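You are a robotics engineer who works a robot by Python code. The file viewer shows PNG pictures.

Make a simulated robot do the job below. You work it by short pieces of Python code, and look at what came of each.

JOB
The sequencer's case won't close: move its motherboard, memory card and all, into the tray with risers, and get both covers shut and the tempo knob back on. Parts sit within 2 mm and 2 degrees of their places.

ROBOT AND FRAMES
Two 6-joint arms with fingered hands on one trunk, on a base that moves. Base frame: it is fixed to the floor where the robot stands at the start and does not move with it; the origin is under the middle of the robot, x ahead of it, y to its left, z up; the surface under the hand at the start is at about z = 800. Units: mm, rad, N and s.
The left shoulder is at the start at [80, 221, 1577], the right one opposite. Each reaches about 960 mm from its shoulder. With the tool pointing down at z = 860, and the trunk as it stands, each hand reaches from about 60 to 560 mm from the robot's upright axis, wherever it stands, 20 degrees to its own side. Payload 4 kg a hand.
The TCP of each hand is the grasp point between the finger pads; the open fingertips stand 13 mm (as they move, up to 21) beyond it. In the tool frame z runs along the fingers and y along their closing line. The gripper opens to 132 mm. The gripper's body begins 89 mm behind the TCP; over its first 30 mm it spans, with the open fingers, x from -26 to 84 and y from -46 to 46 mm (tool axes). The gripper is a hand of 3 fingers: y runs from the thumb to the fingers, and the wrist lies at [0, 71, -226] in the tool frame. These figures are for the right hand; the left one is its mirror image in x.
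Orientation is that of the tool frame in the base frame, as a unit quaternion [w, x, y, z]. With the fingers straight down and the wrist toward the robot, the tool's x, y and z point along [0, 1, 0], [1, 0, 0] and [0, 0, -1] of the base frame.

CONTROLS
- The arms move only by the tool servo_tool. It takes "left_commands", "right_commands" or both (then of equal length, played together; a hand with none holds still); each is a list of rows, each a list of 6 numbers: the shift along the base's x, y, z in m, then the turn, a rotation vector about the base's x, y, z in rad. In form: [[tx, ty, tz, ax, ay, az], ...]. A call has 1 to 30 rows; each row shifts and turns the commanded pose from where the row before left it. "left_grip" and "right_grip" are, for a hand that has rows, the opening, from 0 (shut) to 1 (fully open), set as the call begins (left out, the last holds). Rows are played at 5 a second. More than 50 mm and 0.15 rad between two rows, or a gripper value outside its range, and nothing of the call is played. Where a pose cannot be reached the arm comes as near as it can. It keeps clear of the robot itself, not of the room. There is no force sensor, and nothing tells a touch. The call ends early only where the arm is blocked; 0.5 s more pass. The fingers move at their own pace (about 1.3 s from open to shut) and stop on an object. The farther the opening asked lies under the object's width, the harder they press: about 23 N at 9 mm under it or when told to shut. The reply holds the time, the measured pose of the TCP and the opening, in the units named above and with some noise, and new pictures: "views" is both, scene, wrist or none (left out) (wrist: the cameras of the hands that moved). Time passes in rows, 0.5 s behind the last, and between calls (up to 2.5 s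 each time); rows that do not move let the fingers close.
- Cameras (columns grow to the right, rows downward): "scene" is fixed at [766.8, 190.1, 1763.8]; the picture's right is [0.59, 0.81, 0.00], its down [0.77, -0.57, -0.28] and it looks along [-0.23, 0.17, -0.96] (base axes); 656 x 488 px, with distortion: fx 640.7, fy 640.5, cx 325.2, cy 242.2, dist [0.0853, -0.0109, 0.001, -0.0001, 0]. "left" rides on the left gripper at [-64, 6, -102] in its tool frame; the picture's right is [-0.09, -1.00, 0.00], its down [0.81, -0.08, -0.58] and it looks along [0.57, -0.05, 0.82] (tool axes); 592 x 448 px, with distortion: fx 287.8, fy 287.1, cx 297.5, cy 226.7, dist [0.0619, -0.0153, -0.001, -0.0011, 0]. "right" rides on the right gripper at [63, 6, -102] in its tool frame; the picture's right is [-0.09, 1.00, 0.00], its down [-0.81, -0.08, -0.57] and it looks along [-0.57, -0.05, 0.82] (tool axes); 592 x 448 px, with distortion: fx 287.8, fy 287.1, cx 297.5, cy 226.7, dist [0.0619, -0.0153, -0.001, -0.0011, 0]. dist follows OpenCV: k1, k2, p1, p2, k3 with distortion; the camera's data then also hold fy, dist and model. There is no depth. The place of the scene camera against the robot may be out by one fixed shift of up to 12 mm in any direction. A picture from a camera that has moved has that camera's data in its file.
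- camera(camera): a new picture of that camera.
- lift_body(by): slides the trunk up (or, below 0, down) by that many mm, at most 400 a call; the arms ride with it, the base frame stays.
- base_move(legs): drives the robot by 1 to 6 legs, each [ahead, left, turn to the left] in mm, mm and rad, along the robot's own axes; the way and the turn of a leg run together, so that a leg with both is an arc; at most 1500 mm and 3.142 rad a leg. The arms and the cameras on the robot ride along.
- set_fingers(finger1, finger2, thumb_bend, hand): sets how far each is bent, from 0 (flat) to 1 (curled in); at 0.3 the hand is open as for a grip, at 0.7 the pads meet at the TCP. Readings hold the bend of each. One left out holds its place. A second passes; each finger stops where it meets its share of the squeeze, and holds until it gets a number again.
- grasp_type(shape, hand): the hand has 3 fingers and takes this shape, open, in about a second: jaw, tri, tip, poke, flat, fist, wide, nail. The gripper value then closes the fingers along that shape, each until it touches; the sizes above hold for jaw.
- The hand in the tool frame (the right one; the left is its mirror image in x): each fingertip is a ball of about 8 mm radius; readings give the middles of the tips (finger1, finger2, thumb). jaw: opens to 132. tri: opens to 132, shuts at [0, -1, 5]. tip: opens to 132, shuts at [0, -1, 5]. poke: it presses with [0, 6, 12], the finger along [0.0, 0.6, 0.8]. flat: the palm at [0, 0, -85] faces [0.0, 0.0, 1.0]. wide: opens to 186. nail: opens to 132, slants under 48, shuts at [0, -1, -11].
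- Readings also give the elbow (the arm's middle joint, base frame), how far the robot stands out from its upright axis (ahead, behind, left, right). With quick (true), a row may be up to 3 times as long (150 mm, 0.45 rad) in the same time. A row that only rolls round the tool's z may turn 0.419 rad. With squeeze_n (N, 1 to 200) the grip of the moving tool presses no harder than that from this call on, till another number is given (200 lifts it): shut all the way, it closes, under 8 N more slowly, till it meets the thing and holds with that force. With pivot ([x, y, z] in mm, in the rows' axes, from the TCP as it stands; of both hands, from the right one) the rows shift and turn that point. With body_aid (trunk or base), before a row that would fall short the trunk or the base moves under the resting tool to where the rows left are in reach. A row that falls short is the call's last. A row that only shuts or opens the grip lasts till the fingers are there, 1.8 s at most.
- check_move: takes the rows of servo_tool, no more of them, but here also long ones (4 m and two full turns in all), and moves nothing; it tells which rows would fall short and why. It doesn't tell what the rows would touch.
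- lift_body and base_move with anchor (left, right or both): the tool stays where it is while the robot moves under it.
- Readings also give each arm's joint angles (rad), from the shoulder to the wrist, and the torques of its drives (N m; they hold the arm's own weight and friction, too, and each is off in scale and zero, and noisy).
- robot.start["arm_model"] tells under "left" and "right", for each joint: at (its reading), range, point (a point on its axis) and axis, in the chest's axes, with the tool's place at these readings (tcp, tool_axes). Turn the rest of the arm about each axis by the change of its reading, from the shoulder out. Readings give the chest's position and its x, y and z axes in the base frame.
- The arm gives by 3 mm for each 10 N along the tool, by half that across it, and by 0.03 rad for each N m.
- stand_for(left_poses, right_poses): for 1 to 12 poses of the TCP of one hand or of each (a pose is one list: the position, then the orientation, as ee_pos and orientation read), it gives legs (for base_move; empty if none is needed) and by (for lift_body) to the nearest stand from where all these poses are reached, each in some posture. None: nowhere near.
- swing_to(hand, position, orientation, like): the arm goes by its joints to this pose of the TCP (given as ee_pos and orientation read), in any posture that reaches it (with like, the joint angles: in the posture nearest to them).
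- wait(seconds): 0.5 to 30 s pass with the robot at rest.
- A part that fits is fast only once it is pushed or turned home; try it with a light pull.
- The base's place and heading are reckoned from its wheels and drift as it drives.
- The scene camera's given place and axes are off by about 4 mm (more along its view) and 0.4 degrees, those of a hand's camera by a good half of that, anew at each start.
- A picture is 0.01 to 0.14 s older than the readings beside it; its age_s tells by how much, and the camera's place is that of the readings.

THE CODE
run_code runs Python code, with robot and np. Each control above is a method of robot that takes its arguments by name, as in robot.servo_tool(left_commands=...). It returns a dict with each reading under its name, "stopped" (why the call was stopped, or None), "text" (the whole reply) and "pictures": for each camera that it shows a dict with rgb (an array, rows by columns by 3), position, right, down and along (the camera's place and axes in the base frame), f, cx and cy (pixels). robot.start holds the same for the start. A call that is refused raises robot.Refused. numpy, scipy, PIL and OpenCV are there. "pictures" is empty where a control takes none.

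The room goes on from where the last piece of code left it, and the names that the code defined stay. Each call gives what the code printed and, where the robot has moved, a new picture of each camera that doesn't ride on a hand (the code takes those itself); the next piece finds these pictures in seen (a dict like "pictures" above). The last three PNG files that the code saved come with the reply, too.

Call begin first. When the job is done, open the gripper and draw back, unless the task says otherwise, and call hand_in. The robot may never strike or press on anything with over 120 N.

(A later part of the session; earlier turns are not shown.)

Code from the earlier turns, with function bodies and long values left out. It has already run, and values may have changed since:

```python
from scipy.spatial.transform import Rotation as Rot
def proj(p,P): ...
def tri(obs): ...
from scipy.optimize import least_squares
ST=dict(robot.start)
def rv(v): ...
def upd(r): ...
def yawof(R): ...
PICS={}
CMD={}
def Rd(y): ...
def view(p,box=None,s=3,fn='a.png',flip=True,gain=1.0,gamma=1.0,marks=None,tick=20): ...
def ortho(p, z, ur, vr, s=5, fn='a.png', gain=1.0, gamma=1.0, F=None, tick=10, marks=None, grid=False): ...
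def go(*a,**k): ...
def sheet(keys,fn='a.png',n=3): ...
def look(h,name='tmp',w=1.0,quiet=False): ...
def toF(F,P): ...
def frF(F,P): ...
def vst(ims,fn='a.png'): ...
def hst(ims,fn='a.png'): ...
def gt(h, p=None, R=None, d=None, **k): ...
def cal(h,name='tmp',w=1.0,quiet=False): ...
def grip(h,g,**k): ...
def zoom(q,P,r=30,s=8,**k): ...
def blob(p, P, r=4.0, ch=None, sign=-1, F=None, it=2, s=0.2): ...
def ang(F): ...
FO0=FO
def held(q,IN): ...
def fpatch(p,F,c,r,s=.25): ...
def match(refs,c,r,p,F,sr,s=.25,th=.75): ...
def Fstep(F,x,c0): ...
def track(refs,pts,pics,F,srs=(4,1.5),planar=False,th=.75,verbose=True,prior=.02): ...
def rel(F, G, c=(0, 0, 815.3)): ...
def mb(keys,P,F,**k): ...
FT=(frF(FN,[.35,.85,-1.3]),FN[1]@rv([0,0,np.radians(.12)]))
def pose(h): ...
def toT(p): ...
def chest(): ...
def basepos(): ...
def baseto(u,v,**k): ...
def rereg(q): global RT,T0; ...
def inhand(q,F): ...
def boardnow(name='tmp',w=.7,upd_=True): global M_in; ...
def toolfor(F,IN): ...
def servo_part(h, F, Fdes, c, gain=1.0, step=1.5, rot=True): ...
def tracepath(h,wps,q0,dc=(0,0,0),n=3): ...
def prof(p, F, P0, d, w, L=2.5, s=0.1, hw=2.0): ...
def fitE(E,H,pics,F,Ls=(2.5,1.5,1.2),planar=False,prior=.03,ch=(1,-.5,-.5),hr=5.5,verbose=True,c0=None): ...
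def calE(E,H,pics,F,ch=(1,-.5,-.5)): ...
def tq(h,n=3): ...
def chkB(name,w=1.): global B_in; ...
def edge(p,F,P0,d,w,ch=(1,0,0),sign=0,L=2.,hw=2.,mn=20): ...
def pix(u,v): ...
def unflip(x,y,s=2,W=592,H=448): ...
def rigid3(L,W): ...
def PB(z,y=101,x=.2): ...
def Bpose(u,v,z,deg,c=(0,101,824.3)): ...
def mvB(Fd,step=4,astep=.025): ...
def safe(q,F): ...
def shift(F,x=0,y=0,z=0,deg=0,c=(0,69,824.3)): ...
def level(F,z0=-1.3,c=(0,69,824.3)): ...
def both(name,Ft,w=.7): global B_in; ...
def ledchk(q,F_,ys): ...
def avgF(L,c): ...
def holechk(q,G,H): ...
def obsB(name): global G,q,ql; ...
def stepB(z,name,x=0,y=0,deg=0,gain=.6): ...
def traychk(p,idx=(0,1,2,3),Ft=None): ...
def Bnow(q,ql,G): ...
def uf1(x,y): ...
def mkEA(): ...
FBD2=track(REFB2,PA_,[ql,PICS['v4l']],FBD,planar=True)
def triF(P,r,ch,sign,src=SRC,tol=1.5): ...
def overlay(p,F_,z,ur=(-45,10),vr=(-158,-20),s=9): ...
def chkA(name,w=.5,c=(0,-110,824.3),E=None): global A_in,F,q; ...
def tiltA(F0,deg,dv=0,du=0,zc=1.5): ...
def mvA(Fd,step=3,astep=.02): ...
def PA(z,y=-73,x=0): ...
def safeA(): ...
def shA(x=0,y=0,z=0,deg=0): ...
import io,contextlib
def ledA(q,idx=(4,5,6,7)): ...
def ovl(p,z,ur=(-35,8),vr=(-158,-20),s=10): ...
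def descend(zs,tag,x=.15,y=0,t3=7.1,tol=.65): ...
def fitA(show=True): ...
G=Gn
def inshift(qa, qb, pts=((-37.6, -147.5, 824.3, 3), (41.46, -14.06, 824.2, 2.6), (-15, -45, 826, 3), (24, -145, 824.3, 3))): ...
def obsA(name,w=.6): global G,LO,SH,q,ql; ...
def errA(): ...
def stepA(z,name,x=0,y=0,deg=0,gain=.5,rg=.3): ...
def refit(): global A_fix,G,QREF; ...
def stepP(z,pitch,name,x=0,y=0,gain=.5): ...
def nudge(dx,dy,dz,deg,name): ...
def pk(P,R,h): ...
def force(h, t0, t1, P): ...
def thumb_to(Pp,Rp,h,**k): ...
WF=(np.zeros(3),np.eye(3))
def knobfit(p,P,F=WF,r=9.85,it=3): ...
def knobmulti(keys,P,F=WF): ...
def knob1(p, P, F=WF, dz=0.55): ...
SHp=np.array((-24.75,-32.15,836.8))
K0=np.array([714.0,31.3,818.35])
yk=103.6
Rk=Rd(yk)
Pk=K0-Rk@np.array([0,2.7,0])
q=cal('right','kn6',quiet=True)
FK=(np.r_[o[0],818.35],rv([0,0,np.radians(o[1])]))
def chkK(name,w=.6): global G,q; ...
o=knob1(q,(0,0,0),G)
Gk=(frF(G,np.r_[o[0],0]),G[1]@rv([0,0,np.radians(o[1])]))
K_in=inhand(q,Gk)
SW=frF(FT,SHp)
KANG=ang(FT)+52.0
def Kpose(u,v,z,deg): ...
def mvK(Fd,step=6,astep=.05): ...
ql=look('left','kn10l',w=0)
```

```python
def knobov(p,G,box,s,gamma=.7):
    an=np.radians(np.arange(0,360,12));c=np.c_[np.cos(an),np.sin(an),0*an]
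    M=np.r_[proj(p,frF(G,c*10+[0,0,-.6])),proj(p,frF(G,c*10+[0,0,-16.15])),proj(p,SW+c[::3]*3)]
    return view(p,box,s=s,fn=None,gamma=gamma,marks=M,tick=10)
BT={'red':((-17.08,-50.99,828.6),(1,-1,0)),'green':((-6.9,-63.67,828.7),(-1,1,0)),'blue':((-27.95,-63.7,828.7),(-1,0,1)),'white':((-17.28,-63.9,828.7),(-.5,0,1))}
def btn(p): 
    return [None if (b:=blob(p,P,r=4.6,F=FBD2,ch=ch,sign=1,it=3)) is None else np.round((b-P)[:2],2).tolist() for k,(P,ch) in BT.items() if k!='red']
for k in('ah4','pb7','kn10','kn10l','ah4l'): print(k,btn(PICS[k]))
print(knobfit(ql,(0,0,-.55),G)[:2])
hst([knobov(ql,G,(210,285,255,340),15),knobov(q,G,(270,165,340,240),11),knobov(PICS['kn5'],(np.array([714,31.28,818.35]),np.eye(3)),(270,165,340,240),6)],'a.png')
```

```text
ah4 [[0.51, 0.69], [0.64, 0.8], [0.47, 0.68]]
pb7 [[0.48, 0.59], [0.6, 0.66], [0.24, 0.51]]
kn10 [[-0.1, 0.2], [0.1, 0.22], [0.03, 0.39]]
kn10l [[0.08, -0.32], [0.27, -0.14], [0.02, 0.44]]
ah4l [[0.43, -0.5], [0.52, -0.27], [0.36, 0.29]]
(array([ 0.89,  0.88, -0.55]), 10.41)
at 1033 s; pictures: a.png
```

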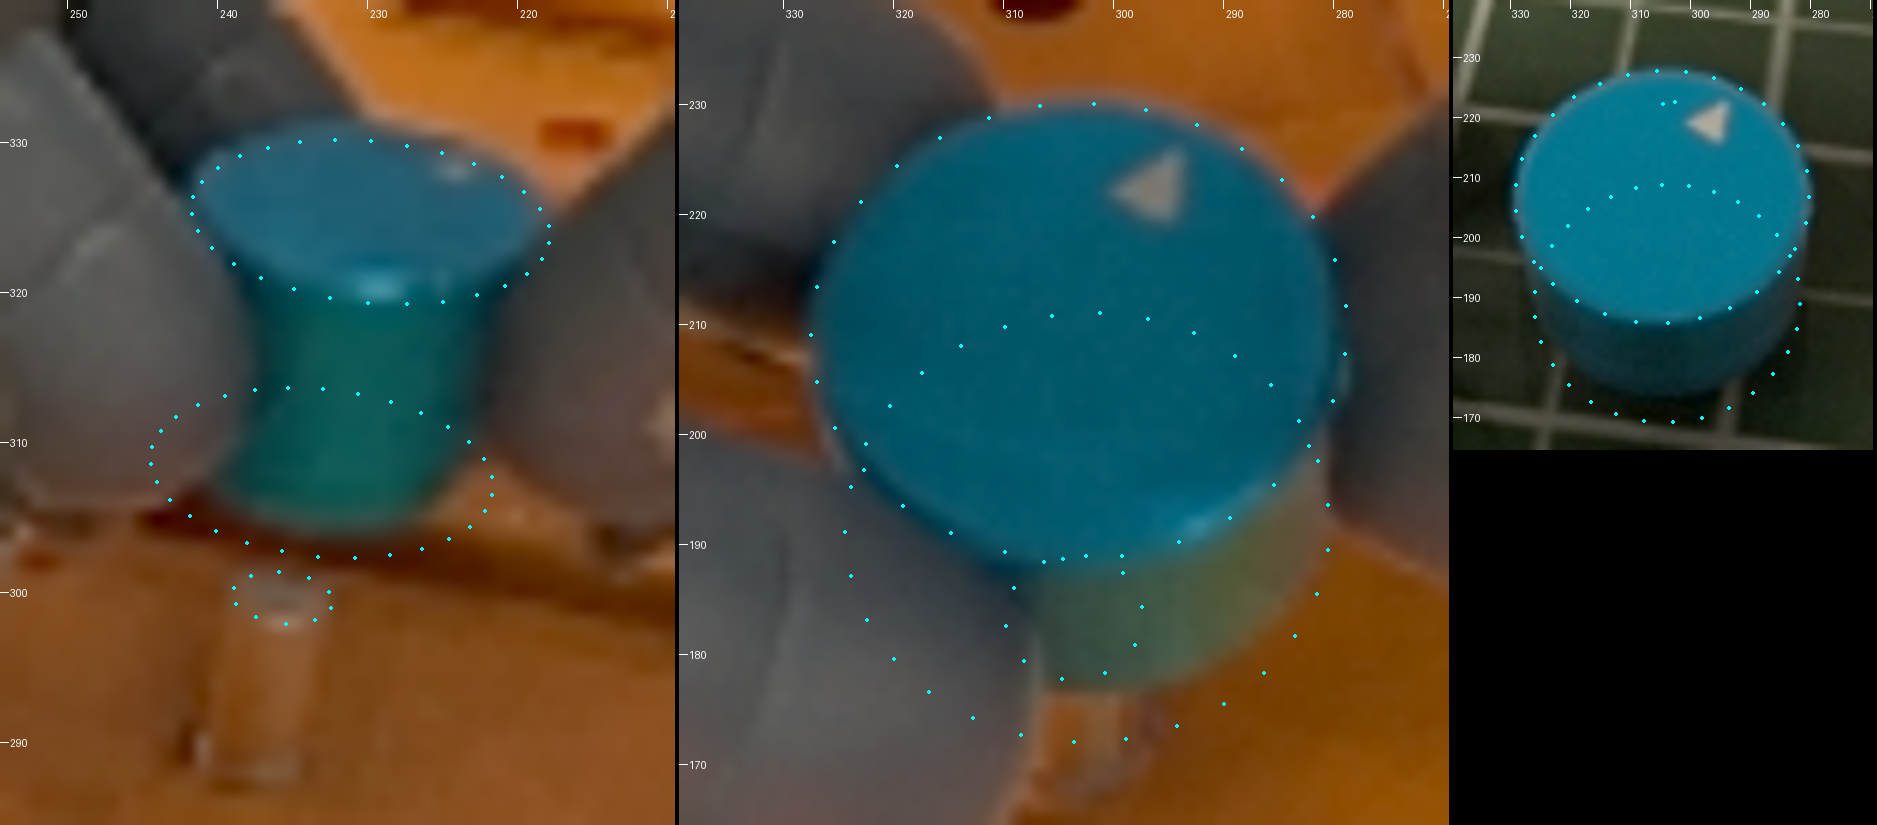

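```python
def knobtri(q,ql,G):
    a=knobfit(q,(0,0,-.55),G);b=knobfit(ql,(0,0,-.55),G)
    C,e=tri([(q,proj(q,frF(G,a[0]))[0]),(ql,proj(ql,frF(G,b[0]))[0])])
    return C+[0,0,.55],e,a[1],b[1]
print(G[0],knobtri(q,ql,G))
ray_=(q['position']-G[0])/np.linalg.norm(q['position']-G[0])
o=knob1(q,(0,0,0),G);Gk=(frF(G,np.r_[o[0],0])+1.4*ray_,G[1]@rv([0,0,np.radians(.4)]));K_in=inhand(q,Gk);print(Gk[0],K_in[0])
SW=frF(FT,(-25.15,-32.3,836.8))
def obsK(name,w=.6):
    global q,ql,G,KO
    q=cal('right',name,w=w,quiet=True);ql=look('left',name+'l',w=0,quiet=True);G=held(q,K_in);o=knob1(q,(0,0,0),G)
    KO=o;print(name,'n',q['n'],'err',G[0]-SW,'ang %.2f'%(ang(G)-KANG),'tilt',np.round(np.degrees(G[1][:2,2]),2),'inhand',o,'btn',np.round(np.mean([b for b in btn(q) if b],0),2),'tq',ST['right_joint torques'])
def stepK(z,name,gain=.6,dx=0,dy=0):
    Fd=Kpose(G[0][0]+(SW[0]+dx-G[0][0])*gain,G[0][1]+(SW[1]+dy-G[0][1])*gain,z,KANG)
    dR=Rot.from_matrix(Fd[1]@G[1].T).as_rotvec();Fd=(Fd[0],rv(dR*.5)@G[1])
    with contextlib.redirect_stdout(io.StringIO()): servo_part('right',G,Fd,np.zeros(3),step=.7)
    obsK(name)
G=Gk;stepK(855.5,'kp0',gain=1);stepK(853.5,'kp1')
hst([knobov(ql,G,(210,280,260,335),15),knobov(q,G,(270,165,340,240),11)],'a.png')
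```

```text
[630.46 260.5  860.18] (array([630.42, 261.11, 861.04]), [array([-0.,  0.]), array([ 0., -0.])], 10.14, 10.41)
[630.46 261.32 861.37] [-0.42  1.79 -1.74]
kp0 n 46 err [-0.17 -0.06 20.95] ang 0.07 tilt [ 0.03 -0.1 ] inhand (array([0.  , 0.03]), 0.1, 6.2, 10.0) btn [-0.04  0.27] tq [-2.14, 12.58, 0.34, 6.23, 0.35, -0.14, 0.17]
kp1 n 47 err [ 0.56 -0.16 17.57] ang 0.06 tilt [-0.2   0.34] inhand (array([-0.01,  0.02]), 0.1, 6.22, 10.01) btn [-0.02  0.22] tq [-2.03, 12.52, 0.18, 6.36, 0.33, -0.18, 0.18]
at 1038 s; pictures: scene, a.png
```

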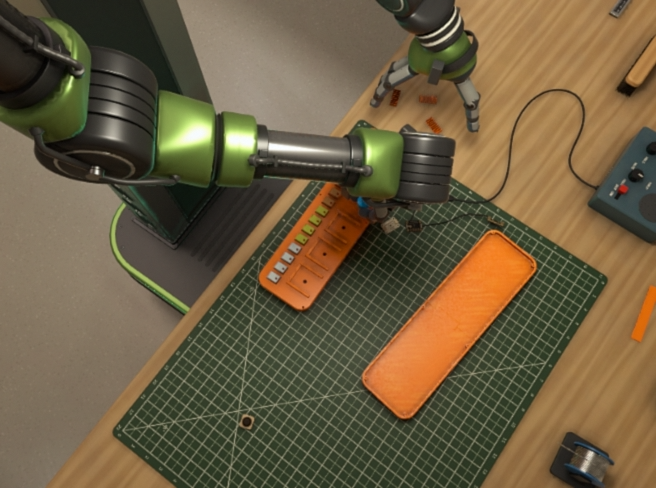

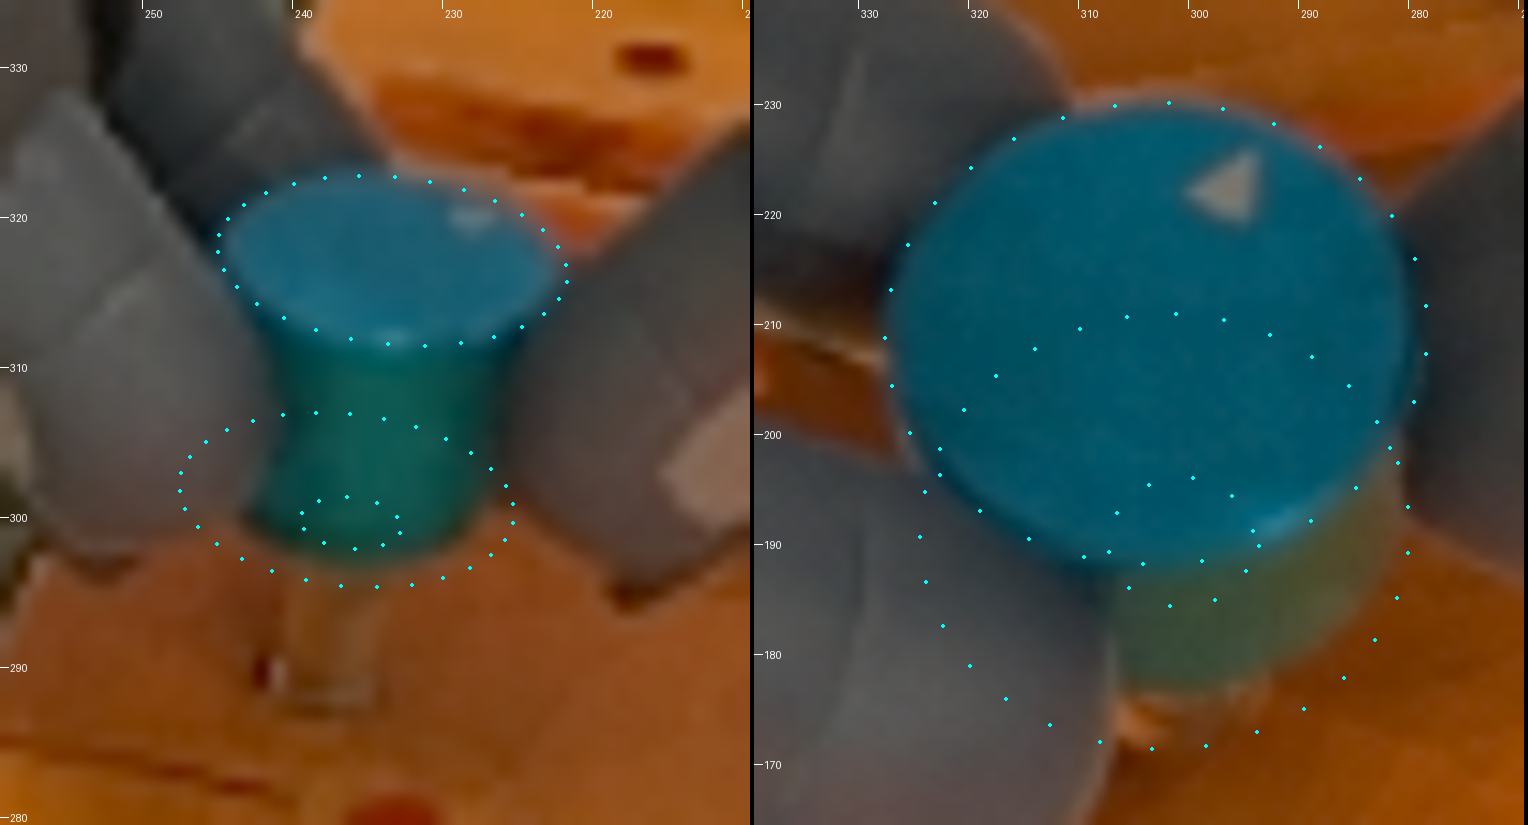

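```python
for i in range(4):
    e=G[0]-SW
    if np.abs(e[:2]).max()<.35: break
    stepK(G[0][2]-.1,'kq%d'%i,gain=.45)
t0=tq('right',3)
for i in range(3):
    e=G[0]-SW
    stepK(G[0][2]-1.3,'kr%d'%i,gain=.3);f=force('right',t0,tq('right',2),G[0]);print('    F',np.round(f,1))
    if f[2]>2.5: break
hst([knobov(ql,G,(210,280,260,335),15),knobov(q,G,(270,165,340,240),11)],'a.png')
```

```text
kq0 n 45 err [ 0.06  0.65 17.08] ang 0.06 tilt [ 0.17 -0.03] inhand (array([0.04, 0.01]), 0.3, 6.15, 10.01) btn [0.   0.22] tq [-2.22, 12.56, 0.14, 6.24, 0.34, -0.19, 0.16]
kq1 n 44 err [-0.59  0.   17.47] ang 0.06 tilt [ 0.17 -0.01] inhand (array([0.02, 0.  ]), 0.3, 6.18, 10.0) btn [0.   0.21] tq [-2.26, 12.7, 0.15, 6.1, 0.35, -0.18, 0.19]
kq2 n 43 err [-0.44 -0.07 16.94] ang 0.05 tilt [ 0.16 -0.03] inhand (array([0.03, 0.01]), 0.3, 6.17, 10.0) btn [0.01 0.23] tq [-1.92, 12.48, 0.34, 6.23, 0.35, -0.18, 0.15]
kq3 n 47 err [ 0.23 -0.73 16.5 ] ang 0.06 tilt [-0.48  0.08] inhand (array([0.11, 0.1 ]), -0.1, 6.26, 9.98) btn [-0.01  0.22] tq [-2.0, 11.96, 0.09, 5.96, 0.26, -0.09, 0.19]
kr0 n 41 err [ 0.27 -0.12 16.  ] ang 0.05 tilt [ 0.22 -0.01] inhand (array([-0.12,  1.15]), 0.6, 6.2, 10.0) btn [0.15 0.22] tq [-2.62, 11.27, 0.13, 5.96, 0.45, -0.2, 0.2]
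    F [ 0.6 -0.3  0.9]
kr1 n 43 err [ 0.44 -0.01 15.81] ang 0.06 tilt [ 0.26 -0.01] inhand (array([0.17, 0.93]), -0.0, 6.27, 10.01) btn [0.22 0.19] tq [-2.48, 10.93, 0.33, 4.96, 0.37, 0.08, 0.12]
    F [ 0.9 -0.6  3.1]
at 1049 s; pictures: scene, a.png
```

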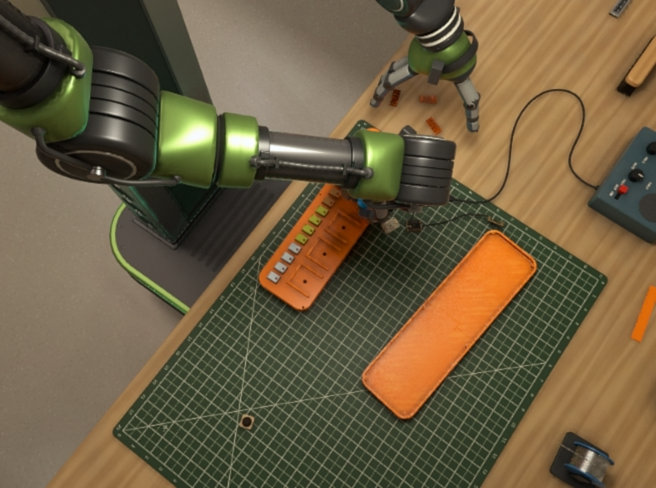

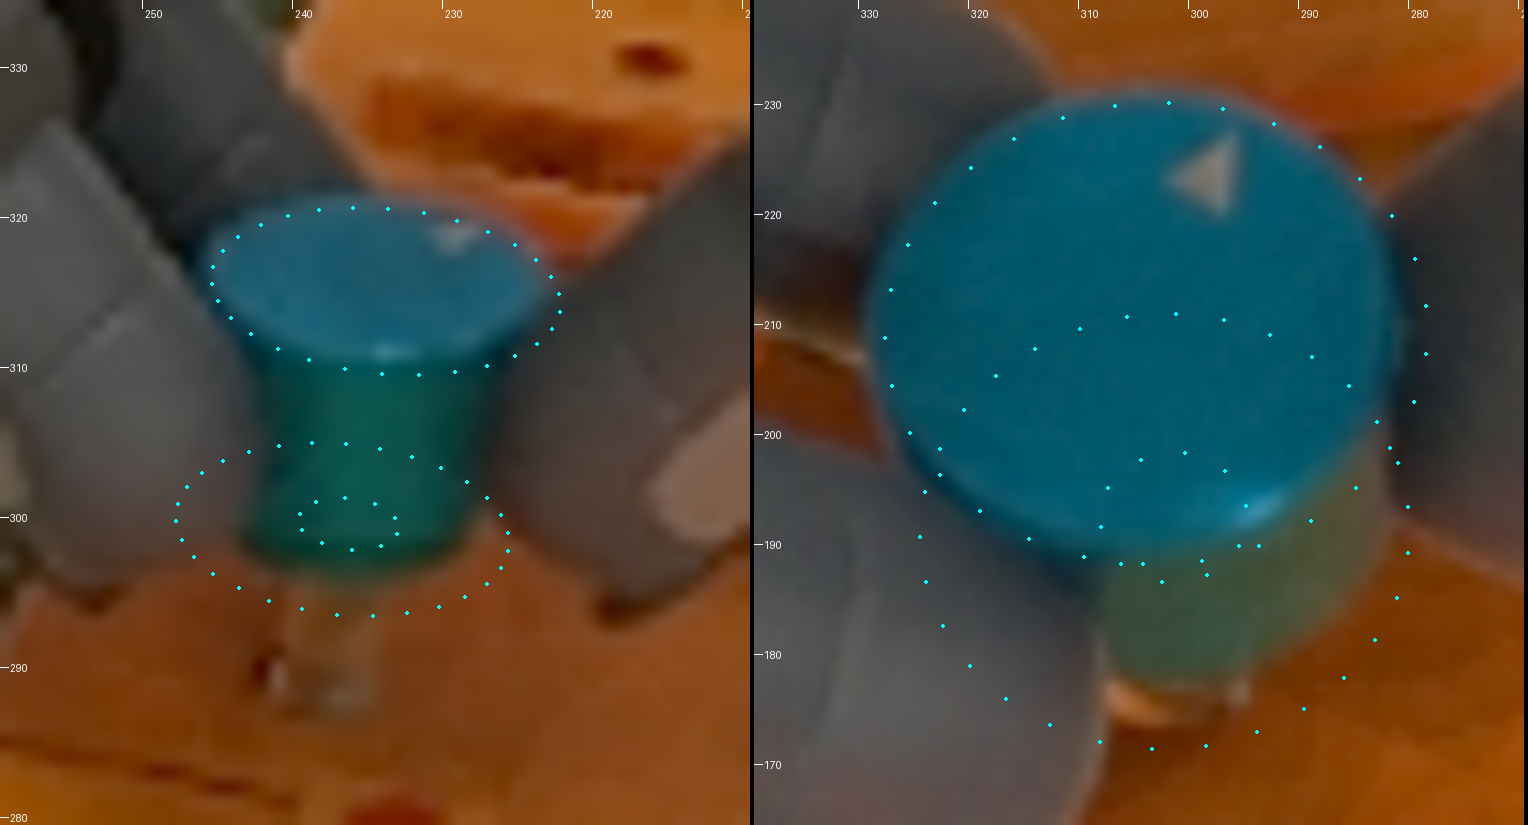

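```python
go('right',d=(0,0,3.5),step=1,quiet=True);obsK('ks0')
def botpts(p,Gb,rb,zb,ch,span=70):
    c=toF(Gb,p['position']);a0=np.arctan2(c[1],c[0]);o=[]
    for a in a0+np.radians(np.arange(-span,span+1,10)):
        d=np.array([np.cos(a),np.sin(a),0]);w=np.array([-d[1],d[0],0]);P=np.array([0,0,zb])+rb*d
        e=edge(p,Gb,P,d,w,ch=ch,sign=-1,L=2.5,hw=.4,mn=8)
        o.append(None if e is None else round(rb+e,1))
    return o
KF0=(np.array([714,31.28,818.35]),np.eye(3))
for k in('kn5','kn4','kn2','kn1','kn0'): print(k,botpts(PICS[k],KF0,8,-16.15,(-1,0,1)))
for k in('kp1','kr1','ks0'):
    Gk=held(PICS[k],K_in);print(k,botpts(PICS[k],Gk,8,-16.15,(-1,.5,.5)));print('  L',botpts(PICS[k+'l'],Gk,8,-16.15,(-1,.5,.5)))
hst([knobov(ql,G,(210,280,260,335),12),knobov(q,G,(270,165,340,240),9),zoom(PICS['t1'],(714,31,810),r=20,s=8,gamma=.6),zoom(PICS['s7'],(714,31,810),r=20,s=8,gamma=.6)],'a.png')
```

```text
right pos [632.02 259.56 851.8 ] yaw -4.3 z [-0. -0. -1.] w 10.6 q [-0.632, 0.162, 0.0, 1.122, 0.463, -1.81, 0.73]
  err [ 4.14  0.14 -2.74]
ks0 n 43 err [ 1.19  0.19 17.85] ang 0.07 tilt [0.28 0.01] inhand (array([0. , 0.5]), 0.8, 6.17, 9.96) btn [0.2  0.19] tq [-2.19, 12.79, 0.08, 6.22, 0.36, -0.18, 0.16]
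kn5 [8.9, 8.7, 8.5, 8.4, 8.2, 8.0, 7.9, 8.0, 7.7, 8.0, 8.2, 8.2, 8.6, 8.9, None]
kn4 [None, 8.8, 8.7, 8.5, 8.3, 8.2, 8.1, 7.9, 8.1, 8.3, 8.2, 8.4, 8.6, 8.9, 5.8]
kn2 [6.5, None, None, None, None, 8.6, 8.9, 8.3, 9.0, 8.5, 8.7, None, None, None, 6.4]
kn1 [6.5, 6.0, None, None, None, None, 8.4, 8.3, 8.3, 8.5, None, None, None, 6.0, 6.6]
kn0 [9.1, 8.9, 8.6, 8.4, 8.2, 7.9, 8.0, 8.0, 7.8, 8.0, 8.3, 8.3, 8.5, 8.8, 9.1]
kp1 [None, None, 7.2, None, None, 7.2, 7.8, 7.6, 7.7, 7.9, 7.9, 8.1, 8.3, 8.7, 9.1]
  L [6.2, 6.5, 6.9, 7.2, 7.5, 7.7, 7.7, 8.1, 8.0, 8.1, 8.0, 7.7, 7.8, 7.7, 7.5]
kr1 [5.9, None, None, None, 5.7, 7.1, 7.4, 7.3, 7.2, 7.3, 7.4, 7.5, 7.8, 8.1, 8.5]
  L [6.2, 6.5, 6.7, 6.9, 6.9, 6.7, 6.8, 6.6, 6.5, 6.9, 6.8, 6.7, 6.7, 6.8, 7.0]
ks0 [None, None, 7.1, 7.2, 6.0, 7.1, 7.6, 7.6, 7.5, 7.7, 7.8, 7.9, 8.0, 8.4, 8.8]
  L [6.2, 6.6, 6.9, 7.2, 7.2, 7.4, 7.4, 7.5, 7.4, 7.5, 7.3, 7.2, 7.1, 7.1, 7.2]
at 1050 s; pictures: scene, a.png
```

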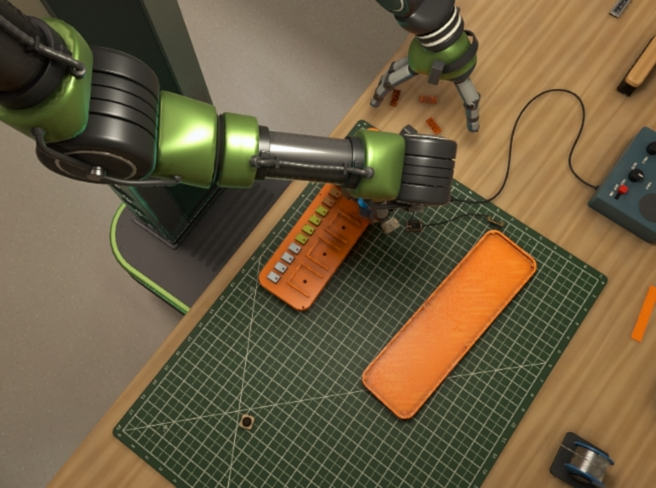

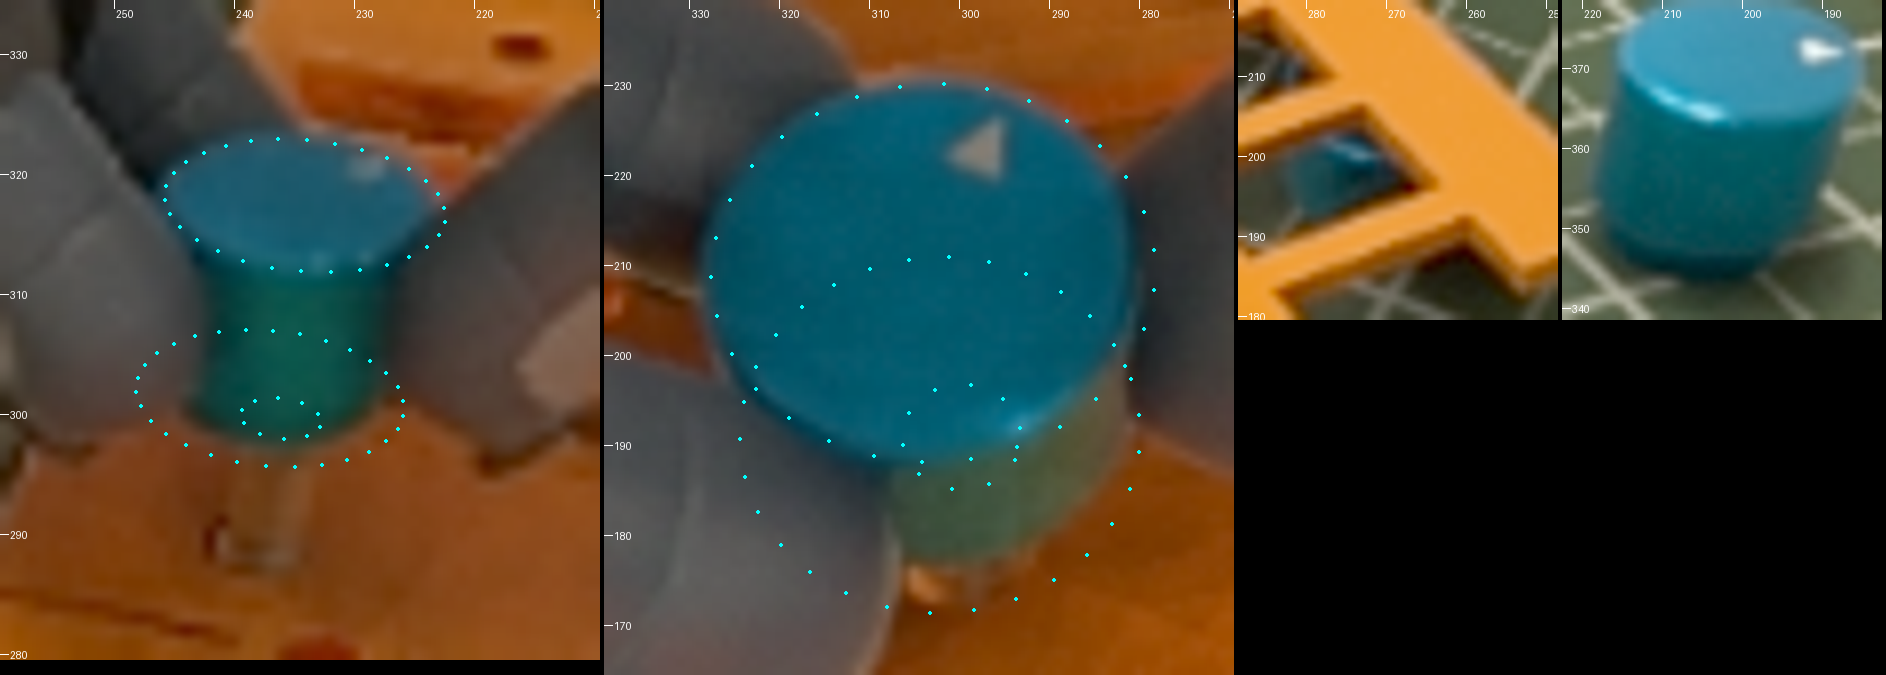

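```python
def btnF(p,F_):
    return [None if (b:=blob(p,P,r=4.6,F=F_,ch=ch,sign=1,it=3)) is None else np.round((b-P)[:2],2).tolist() for k,(P,ch) in BT.items() if k!='red']
for k in('c5','c6','c7','c8','d4','k0','k1','r2'):
    b=[x for x in btnF(PICS[k],FO0) if x];o=knob1(PICS[k],(-24.6,-32.2,843.42),FO0)
    if b: print(k,np.round(np.mean(b,0),2),o[0],np.round(o[0]-np.mean(b,0),2))
print('FBD2 vs FT at shaft',toF(FT,frF(FBD2,(-24.7,-32.2,836.8))))
ims=[ortho(PICS[k],836.8,(-32,-17),(-40,-25),s=21,fn=None,F=F_,tick=1,marks=[(-24.8,-32.4)]) for k,F_ in(('kn10',FBD2),('kn9',FBD2),('kn10l',FBD2),('w3l',FBD2),('aa4',FBD2),('ag4',FBD2))]
print([np.round(np.mean([b for b in btn(PICS[k]) if b],0),2) for k in('kn10','kn9','kn10l','ag4')])
vst([hst(ims[:3],None),hst(ims[3:],None)],'a.png')
```

```text
c5 [0.25 0.92] [-24.63 -32.29] [-24.88 -33.21]
c6 [0.32 0.36] [-24.5  -32.02] [-24.82 -32.38]
c7 [0.38 0.12] [-24.68 -32.15] [-25.06 -32.27]
d4 [0.22 0.64] [-24.59 -32.26] [-24.81 -32.9 ]
k0 [0.37 0.13] [-24.59 -32.23] [-24.96 -32.36]
k1 [0.29 0.05] [-24.74 -32.36] [-25.03 -32.41]
r2 [-0.06  0.16] [-24.78 -32.18] [-24.72 -32.34]
FBD2 vs FT at shaft [-24.83 -32.18 836.76]
[array([0.01, 0.27]), array([-0.38,  0.43]), array([ 0.12, -0.01]), array([ 0.92, -0.02])]
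at 1050 s; pictures: a.png
```

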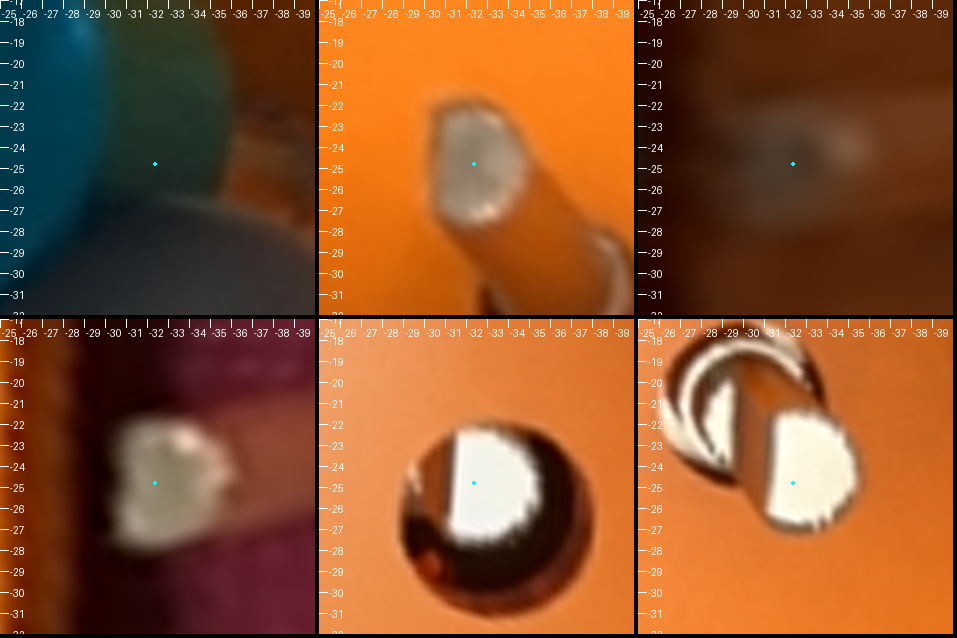

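```python
K_in=inhand(q,(G[0]+[.38,0,.4],G[1]))
def obsK(name,w=.6):
    global q,ql,G,KO,SW,EK
    q=cal('right',name,w=w,quiet=True);ql=look('left',name+'l',w=0,quiet=True);G=held(q,K_in);o=knob1(q,(0,0,0),G)
    b=np.mean([b for b in btn(q) if b],0);SW=frF(FBD2,(-24.97+b[0],-32.35+b[1],836.8));SW[2]=835.5
    KO=o;sh=G[1]@np.r_[o[0],0];EK=G[0]-SW;EK[0]+=sh[0]
    print(name,'err',EK,'grip shift',sh[:2],'ang %.2f'%(ang(G)+o[1]-KANG),'btn',np.round(b,2),'tq',ST['right_joint torques'])
def stepK(z,name,gain=.5,gr=0.):
    Fd=(np.array([G[0][0]-EK[0]*gain,G[0][1]-EK[1]*gain,z]),G[1])
    if gr:
        dR=Rot.from_matrix(Kpose(0,0,0,KANG-KO[1])[1]@G[1].T).as_rotvec();Fd=(Fd[0],rv(dR*gr)@G[1])
    with contextlib.redirect_stdout(io.StringIO()): servo_part('right',G,Fd,np.zeros(3),step=.5)
    obsK(name)
obsK('kt')
stepK(853.2,'kt0',gain=.8)
for i in range(8):
    if np.hypot(*EK[:2])<.33: break
    stepK(853.0,'kt%d'%(i+1),gain=.4)
```

```text
kt err [ 1.89  0.38 18.25] grip shift [ 0.07 -0.05] ang 0.67 btn [0.19 0.19] tq [-2.03, 12.63, 0.19, 6.2, 0.33, -0.17, 0.17]
kt0 err [-0.43  0.52 18.25] grip shift [ 0.07 -0.04] ang 0.76 btn [0.22 0.15] tq [-2.05, 12.62, 0.12, 6.46, 0.37, -0.17, 0.2]
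kt1 err [-0.49 -0.94 17.74] grip shift [ 0.06 -0.03] ang 0.76 btn [0.21 0.19] tq [-2.1, 12.54, 0.12, 6.37, 0.34, -0.16, 0.16]
kt2 err [ 0.46 -0.41 17.19] grip shift [ 0.08 -0.03] ang 0.76 btn [0.21 0.17] tq [-2.24, 12.54, 0.24, 6.4, 0.35, -0.16, 0.12]
kt3 err [-0.02  0.32 17.63] grip shift [ 0.06 -0.04] ang 0.76 btn [0.23 0.16] tq [-2.04, 12.42, 0.25, 5.92, 0.38, -0.17, 0.19]
at 1056 s; pictures: scene
```

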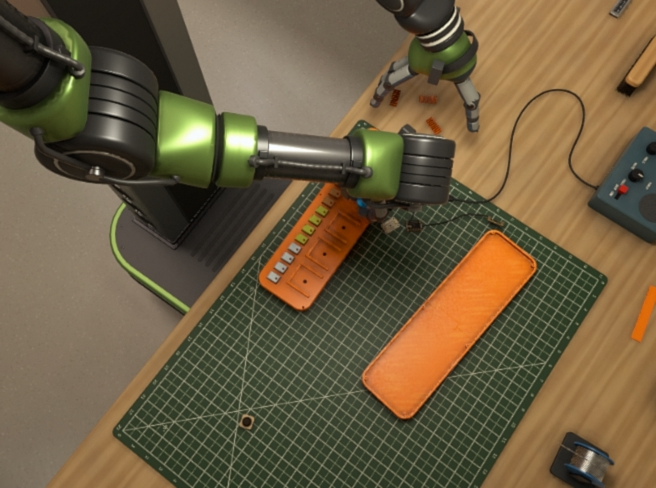

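```python
def trunk(by):
    r=upd(robot.lift_body(by=by))
    for h in('left','right'): CMD[h]=(CMD[h][0]+[0,0,by],CMD[h][1])
    if r['stopped']: print(r['stopped'])
t0=tq('right',3);j0=np.array(ST['right_joint angles']);c0=chest()[0]
try:
    trunk(-1.)
except robot.Refused as e: print('refused',e)
obsK('ku0');print(np.array(ST['right_joint angles'])-j0,chest()[0]-c0,np.round(force('right',t0,tq('right',2),G[0]),1))
```

```text
ku0 err [ 0.02  0.29 16.69] grip shift [ 0.01 -0.19] ang 0.76 btn [0.21 0.17] tq [-2.14, 11.55, 0.25, 5.96, 0.25, -0.02, 0.18]
[ 0.    0.    0.   -0.01  0.    0.   -0.  ] [-0.13 -0.06  0.  ] [-0.2  0.2  2.5]
at 1060 s; pictures: scene
```

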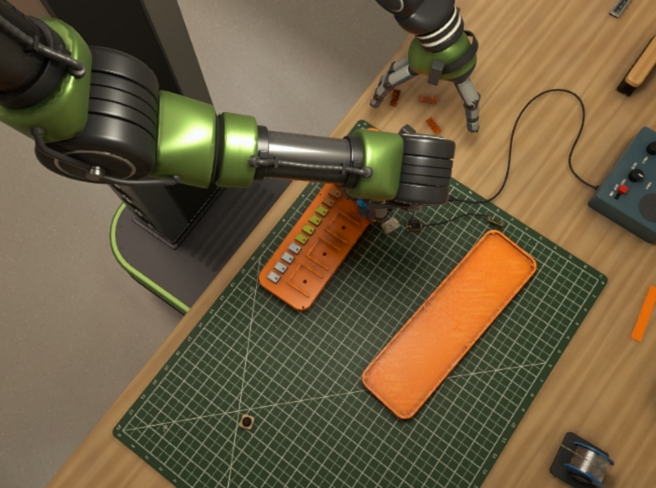

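```python
for i in range(3):
    go('right',d=(0,0,-1.2),step=.4,quiet=True);obsK('ku%d'%(i+1));f=force('right',t0,tq('right',2),G[0]);print('    F',np.round(f,1))
    if f[2]>7.5: break
hst([knobov(ql,G,(210,280,260,335),15),knobov(q,G,(270,165,340,240),11)],'a.png')
```

```text
right pos [630.02 260.2  849.2 ] yaw -4.3 z [-0. -0. -1.] w 11.2 q [-0.634, 0.162, 0.0, 1.117, 0.463, -1.805, 0.728]
  err [ 3.47  0.75 -1.92]
ku1 err [-0.73  0.34 16.26] grip shift [-0.93 -0.26] ang -0.34 btn [0.22 0.17] tq [-2.16, 11.26, 0.17, 5.39, 0.22, -0.06, 0.17]
    F [0.2 0.3 3.6]
right pos [630.2  260.46 849.  ] yaw -4.3 z [-0. -0. -1.] w 10.9 q [-0.634, 0.164, 0.0, 1.114, 0.463, -1.803, 0.726]
  err [ 3.66  1.01 -0.92]
ku2 err [-0.76  0.44 15.88] grip shift [-1.05 -0.49] ang -0.03 btn [0.19 0.14] tq [-2.04, 10.35, -0.05, 4.69, 0.06, 0.26, 0.14]
    F [-0.1 -0.2  6.8]
right pos [631.03 260.09 848.5 ] yaw -4.3 z [ 0.  0. -1.] w 11.0 q [-0.632, 0.164, 0.0, 1.112, 0.463, -1.801, 0.724]
  err [ 4.48  0.64 -0.22]
ku3 err [-0.69  0.16 15.65] grip shift [-1.09 -0.7 ] ang -0.83 btn [0.21 0.15] tq [-2.16, 9.49, 0.06, 3.88, -0.02, 0.44, 0.12]
    F [-0.6 -0.5  9.6]
at 1067 s; pictures: scene, a.png
```

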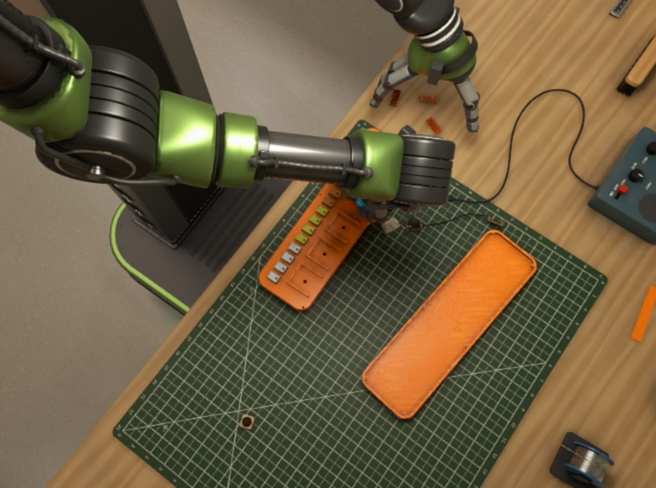

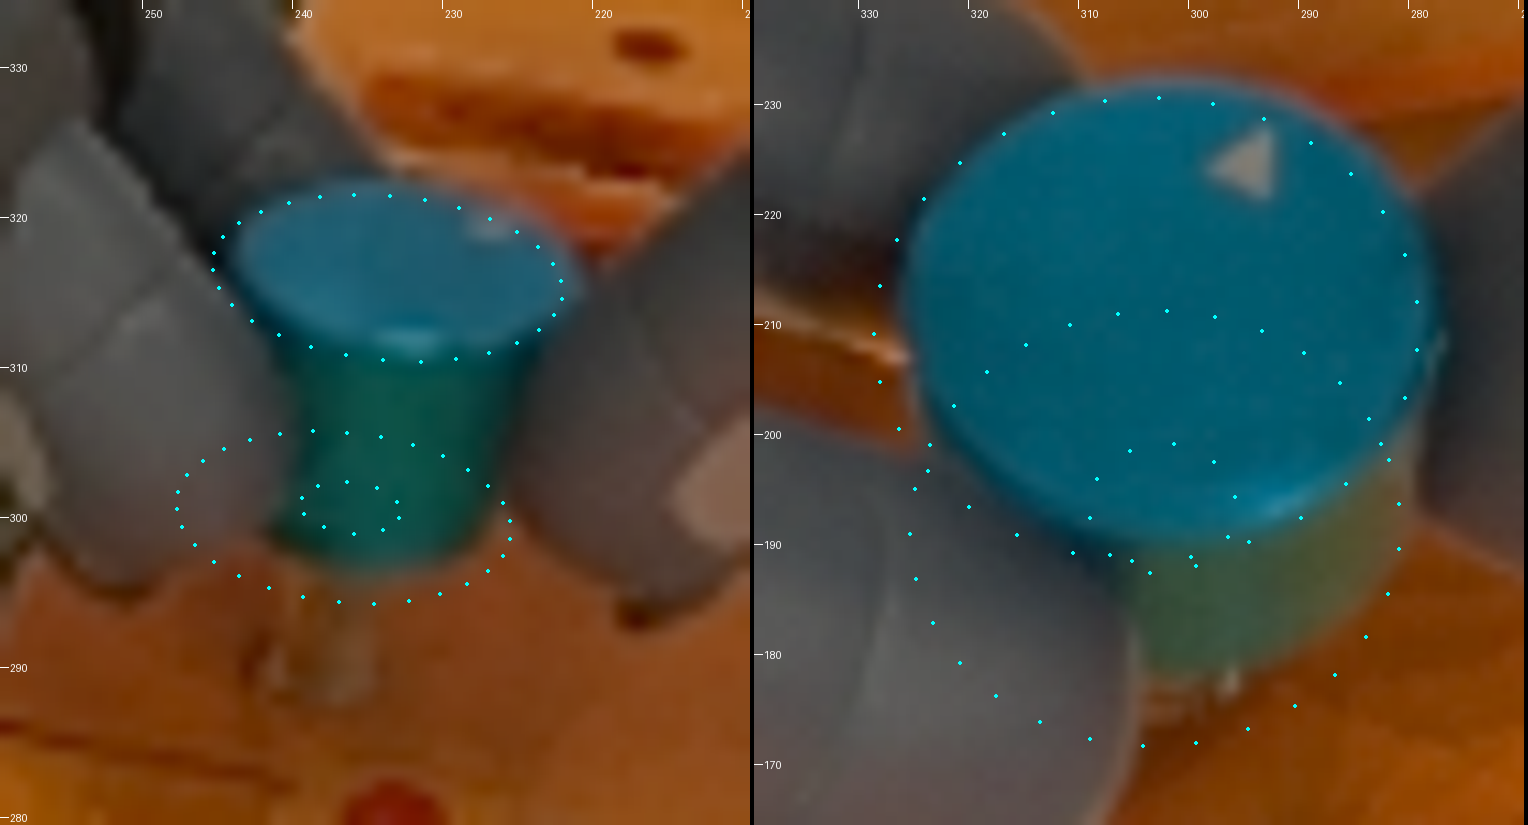

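```python
go('right',d=(0,0,7),step=1,quiet=True);obsK('kv0')
for k in('k3','k4_0','k4_1','k4_2','k5','k6','k7','k8','k9','x0','x1'):
    p=PICS[k];print(k,p.get('hand'),np.round(p['tcpv'],1),np.round(p['position']))
sheet(['k5','k6','k7','k8','k9','x0'],'a.png')
```

```text
right pos [630.59 260.34 852.9 ] yaw -4.3 z [-0. -0. -1.] w 9.1 q [-0.634, 0.159, 0.0, 1.129, 0.464, -1.813, 0.733]
  err [ 4.04  0.88 -2.82]
kv0 err [-0.17  0.57 19.05] grip shift [-0.41  0.07] ang 0.36 btn [0.21 0.15] tq [-2.36, 12.65, 0.07, 6.23, 0.31, -0.15, 0.17]
k3 right [809.5 162.5 841.1] [801. 101. 941.]
k4_0 right [808.6 162.7 841.5] [800. 101. 942.]
k4_1 right [808.9 163.2 845.7] [801. 102. 946.]
k4_2 right [808.9 163.2 848.5] [801. 102. 949.]
k5 right [808.8 163.6 869.3] [801. 102. 970.]
k6 right [831.5 214.4 923.6] [798. 106. 957.]
k7 right [715.3  31.7 823.6] [654.  26. 924.]
k8 right [714.8  29.6 816.5] [654.  23. 917.]
k9 right [713.7  28.9 872.7] [653.  23. 974.]
x0 right [791.7  78.7 838.7] [765.  23. 939.]
x1 right [790.7  77.8 895.3] [766.  22. 996.]
at 1069 s; pictures: scene, a.png
```

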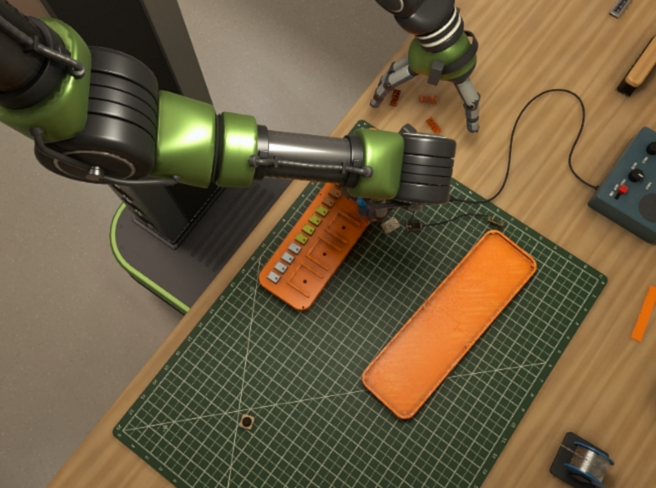

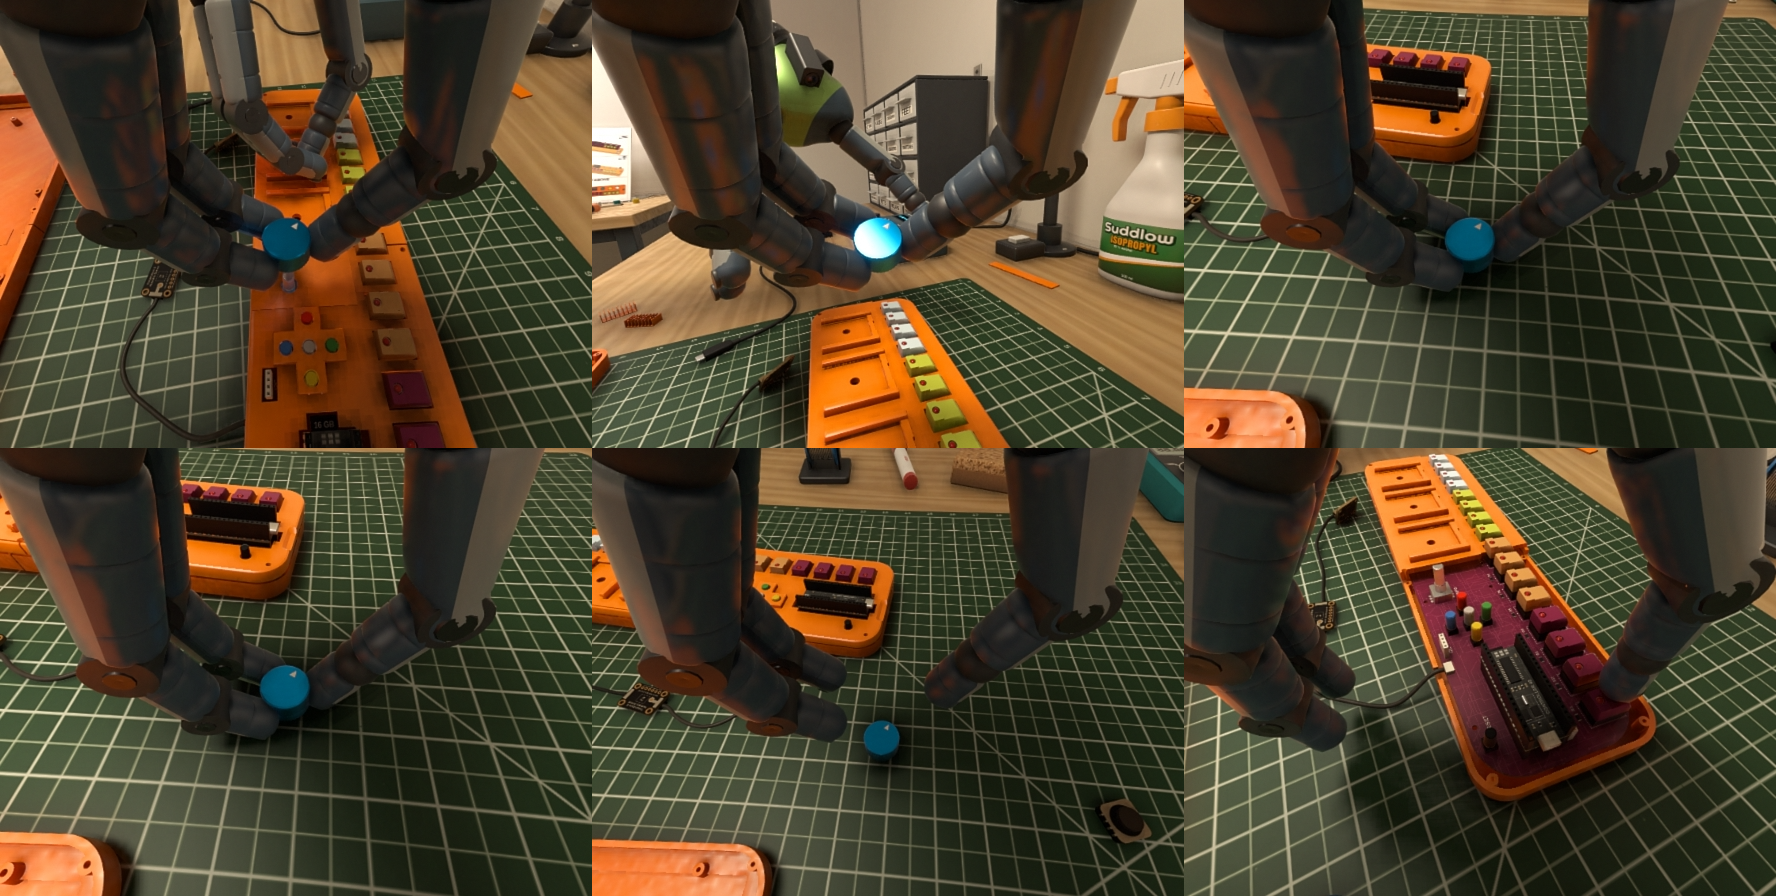

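```python
print(ST['trunk travel left (down, up)'],chest()[0],ST['right_joint angles'])
for by in(5,-2,-2.):
    trunk(by);obsK('kw',w=1.);print('  ',chest()[0],ST['right_joint angles'],ST['trunk travel left (down, up)'])
```

```text
[-826.0, 14.0] [ 288.25  217.02 1575.3 ] [-0.634, 0.159, 0.0, 1.129, 0.464, -1.813, 0.733]
kw err [ 0.02  0.57 24.07] grip shift [-0.42  0.05] ang 0.25 btn [0.19 0.21] tq [-2.23, 12.67, 0.24, 6.22, 0.34, -0.15, 0.16]
   [ 288.25  217.02 1577.8 ] [-0.634, 0.155, 0.0, 1.138, 0.466, -1.817, 0.735] [-831.0, 9.0]
kw err [ 0.13  0.41 22.34] grip shift [-0.38  0.04] ang -0.14 btn [0.2  0.18] tq [-1.96, 12.5, 0.23, 6.24, 0.33, -0.15, 0.14]
   [ 288.12  216.95 1577.8 ] [-0.634, 0.159, 0.0, 1.129, 0.464, -1.813, 0.733] [-829.0, 11.0]
kw err [ 0.17  0.08 20.28] grip shift [-0.4   0.05] ang 0.27 btn [0.19 0.17] tq [-2.18, 12.6, -0.02, 6.34, 0.38, -0.18, 0.16]
   [ 288.08  218.12 1574.3 ] [-0.632, 0.157, 0.0, 1.138, 0.464, -1.819, 0.735] [-827.0, 13.0]
at 1074 s; pictures: scene
```

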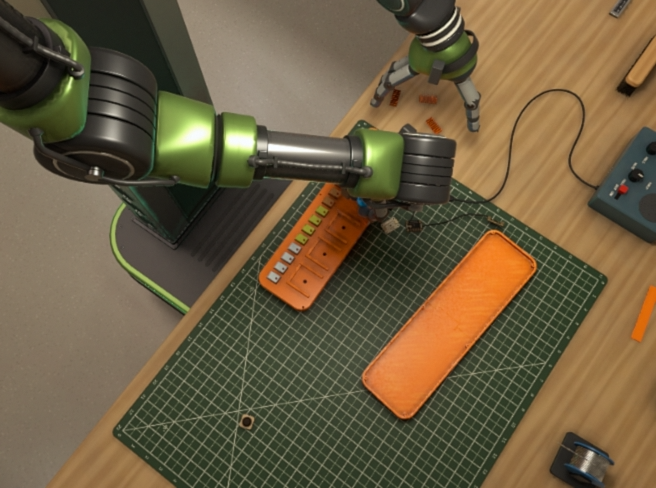

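```python
def arc(p,C,angs,ch,rb=8.):
    c=p['position']-C;a0=np.arctan2(c[1],c[0]);o=[]
    for a in a0+np.radians(angs):
        d=np.array([np.cos(a),np.sin(a),0]);w=np.array([-d[1],d[0],0])
        e=edge(p,WF,C+rb*d,d,w,ch=ch,sign=-1,L=2.2,hw=.4,mn=6);o.append((np.nan if e is None else rb+e,d[0],d[1]))
    return np.array(o)
angs=np.arange(-10,75,6)
ref=np.nanmean([arc(PICS['kn5'],np.array([714,31.28,802.2]),angs,ch)[:,0] for ch in((-1,0,1),(-1,.5,.5))],0);print(np.round(ref,1))
def shaftW(p):
    b=np.mean([b for b in btn(p) if b],0);S=frF(FBD2,(-24.97+b[0],-32.35+b[1],836.8));S[2]=835.95;return S
def botc(p,z=835.95):
    S=shaftW(p);C=S.copy();C[2]=z
    for it in range(2):
        a=arc(p,C,angs,(-1,.3,.7));m=np.isfinite(a[:,0]+ref);s=least_squares(lambda x:(a[m,1:]@x-(a[m,0]-ref[m])),[0,0],loss='cauchy',f_scale=.15);C[:2]+=s.x
    return np.round(C-S,2)[:2],round(float(np.std(s.fun)),2)
for k in('kq3','kr0','kr1','ku0','ku1','ku2','ku3'):
    p=PICS[k];S=shaftW(p);t=knob1(p,S+[0,0,16.15]);print(k,'top',np.round(t[0]-S[:2],2),t[1:],'bottom',botc(p))
```

```text
code206:9: RuntimeWarning: Mean of empty slice
  ref=np.nanmean([arc(PICS['kn5'],np.array([714,31.28,802.2]),angs,ch)[:,0] for ch in((-1,0,1),(-1,.5,.5))],0);print(np.round(ref,1))
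[8.  7.9 7.9 7.8 7.8 7.9 8.2 8.1 8.1 8.3 8.6 8.8 8.9 9.  nan]
kq3 top [ 0.27 -0.63] (-125.7, 6.23, 9.97) bottom (array([ 0.19, -0.76]), 0.1)
kr0 top [ 1.53 -0.13] (-125.0, 6.17, 9.95) bottom (array([ 1.18, -0.16]), 0.12)
kr1 top [ 1.39 -0.03] (-125.4, 6.2, 9.92) bottom (array([ 1. , -0.1]), 0.08)
ku0 top [-0.01  0.05] (-124.5, 6.17, 9.99) bottom (array([-0.21,  0.  ]), 0.09)
ku1 top [-0.72  0.29] (-125.7, 6.23, 9.97) bottom (array([-0.76,  0.13]), 0.11)
ku2 top [-0.69  0.39] (-125.7, 6.26, 9.98) bottom (array([-0.79,  0.25]), 0.1)
ku3 top [-0.61  0.05] (-126.3, 6.23, 9.96) bottom (array([-0.6 , -0.04]), 0.13)
at 1074 s; pictures: none, as the robot has not moved
```

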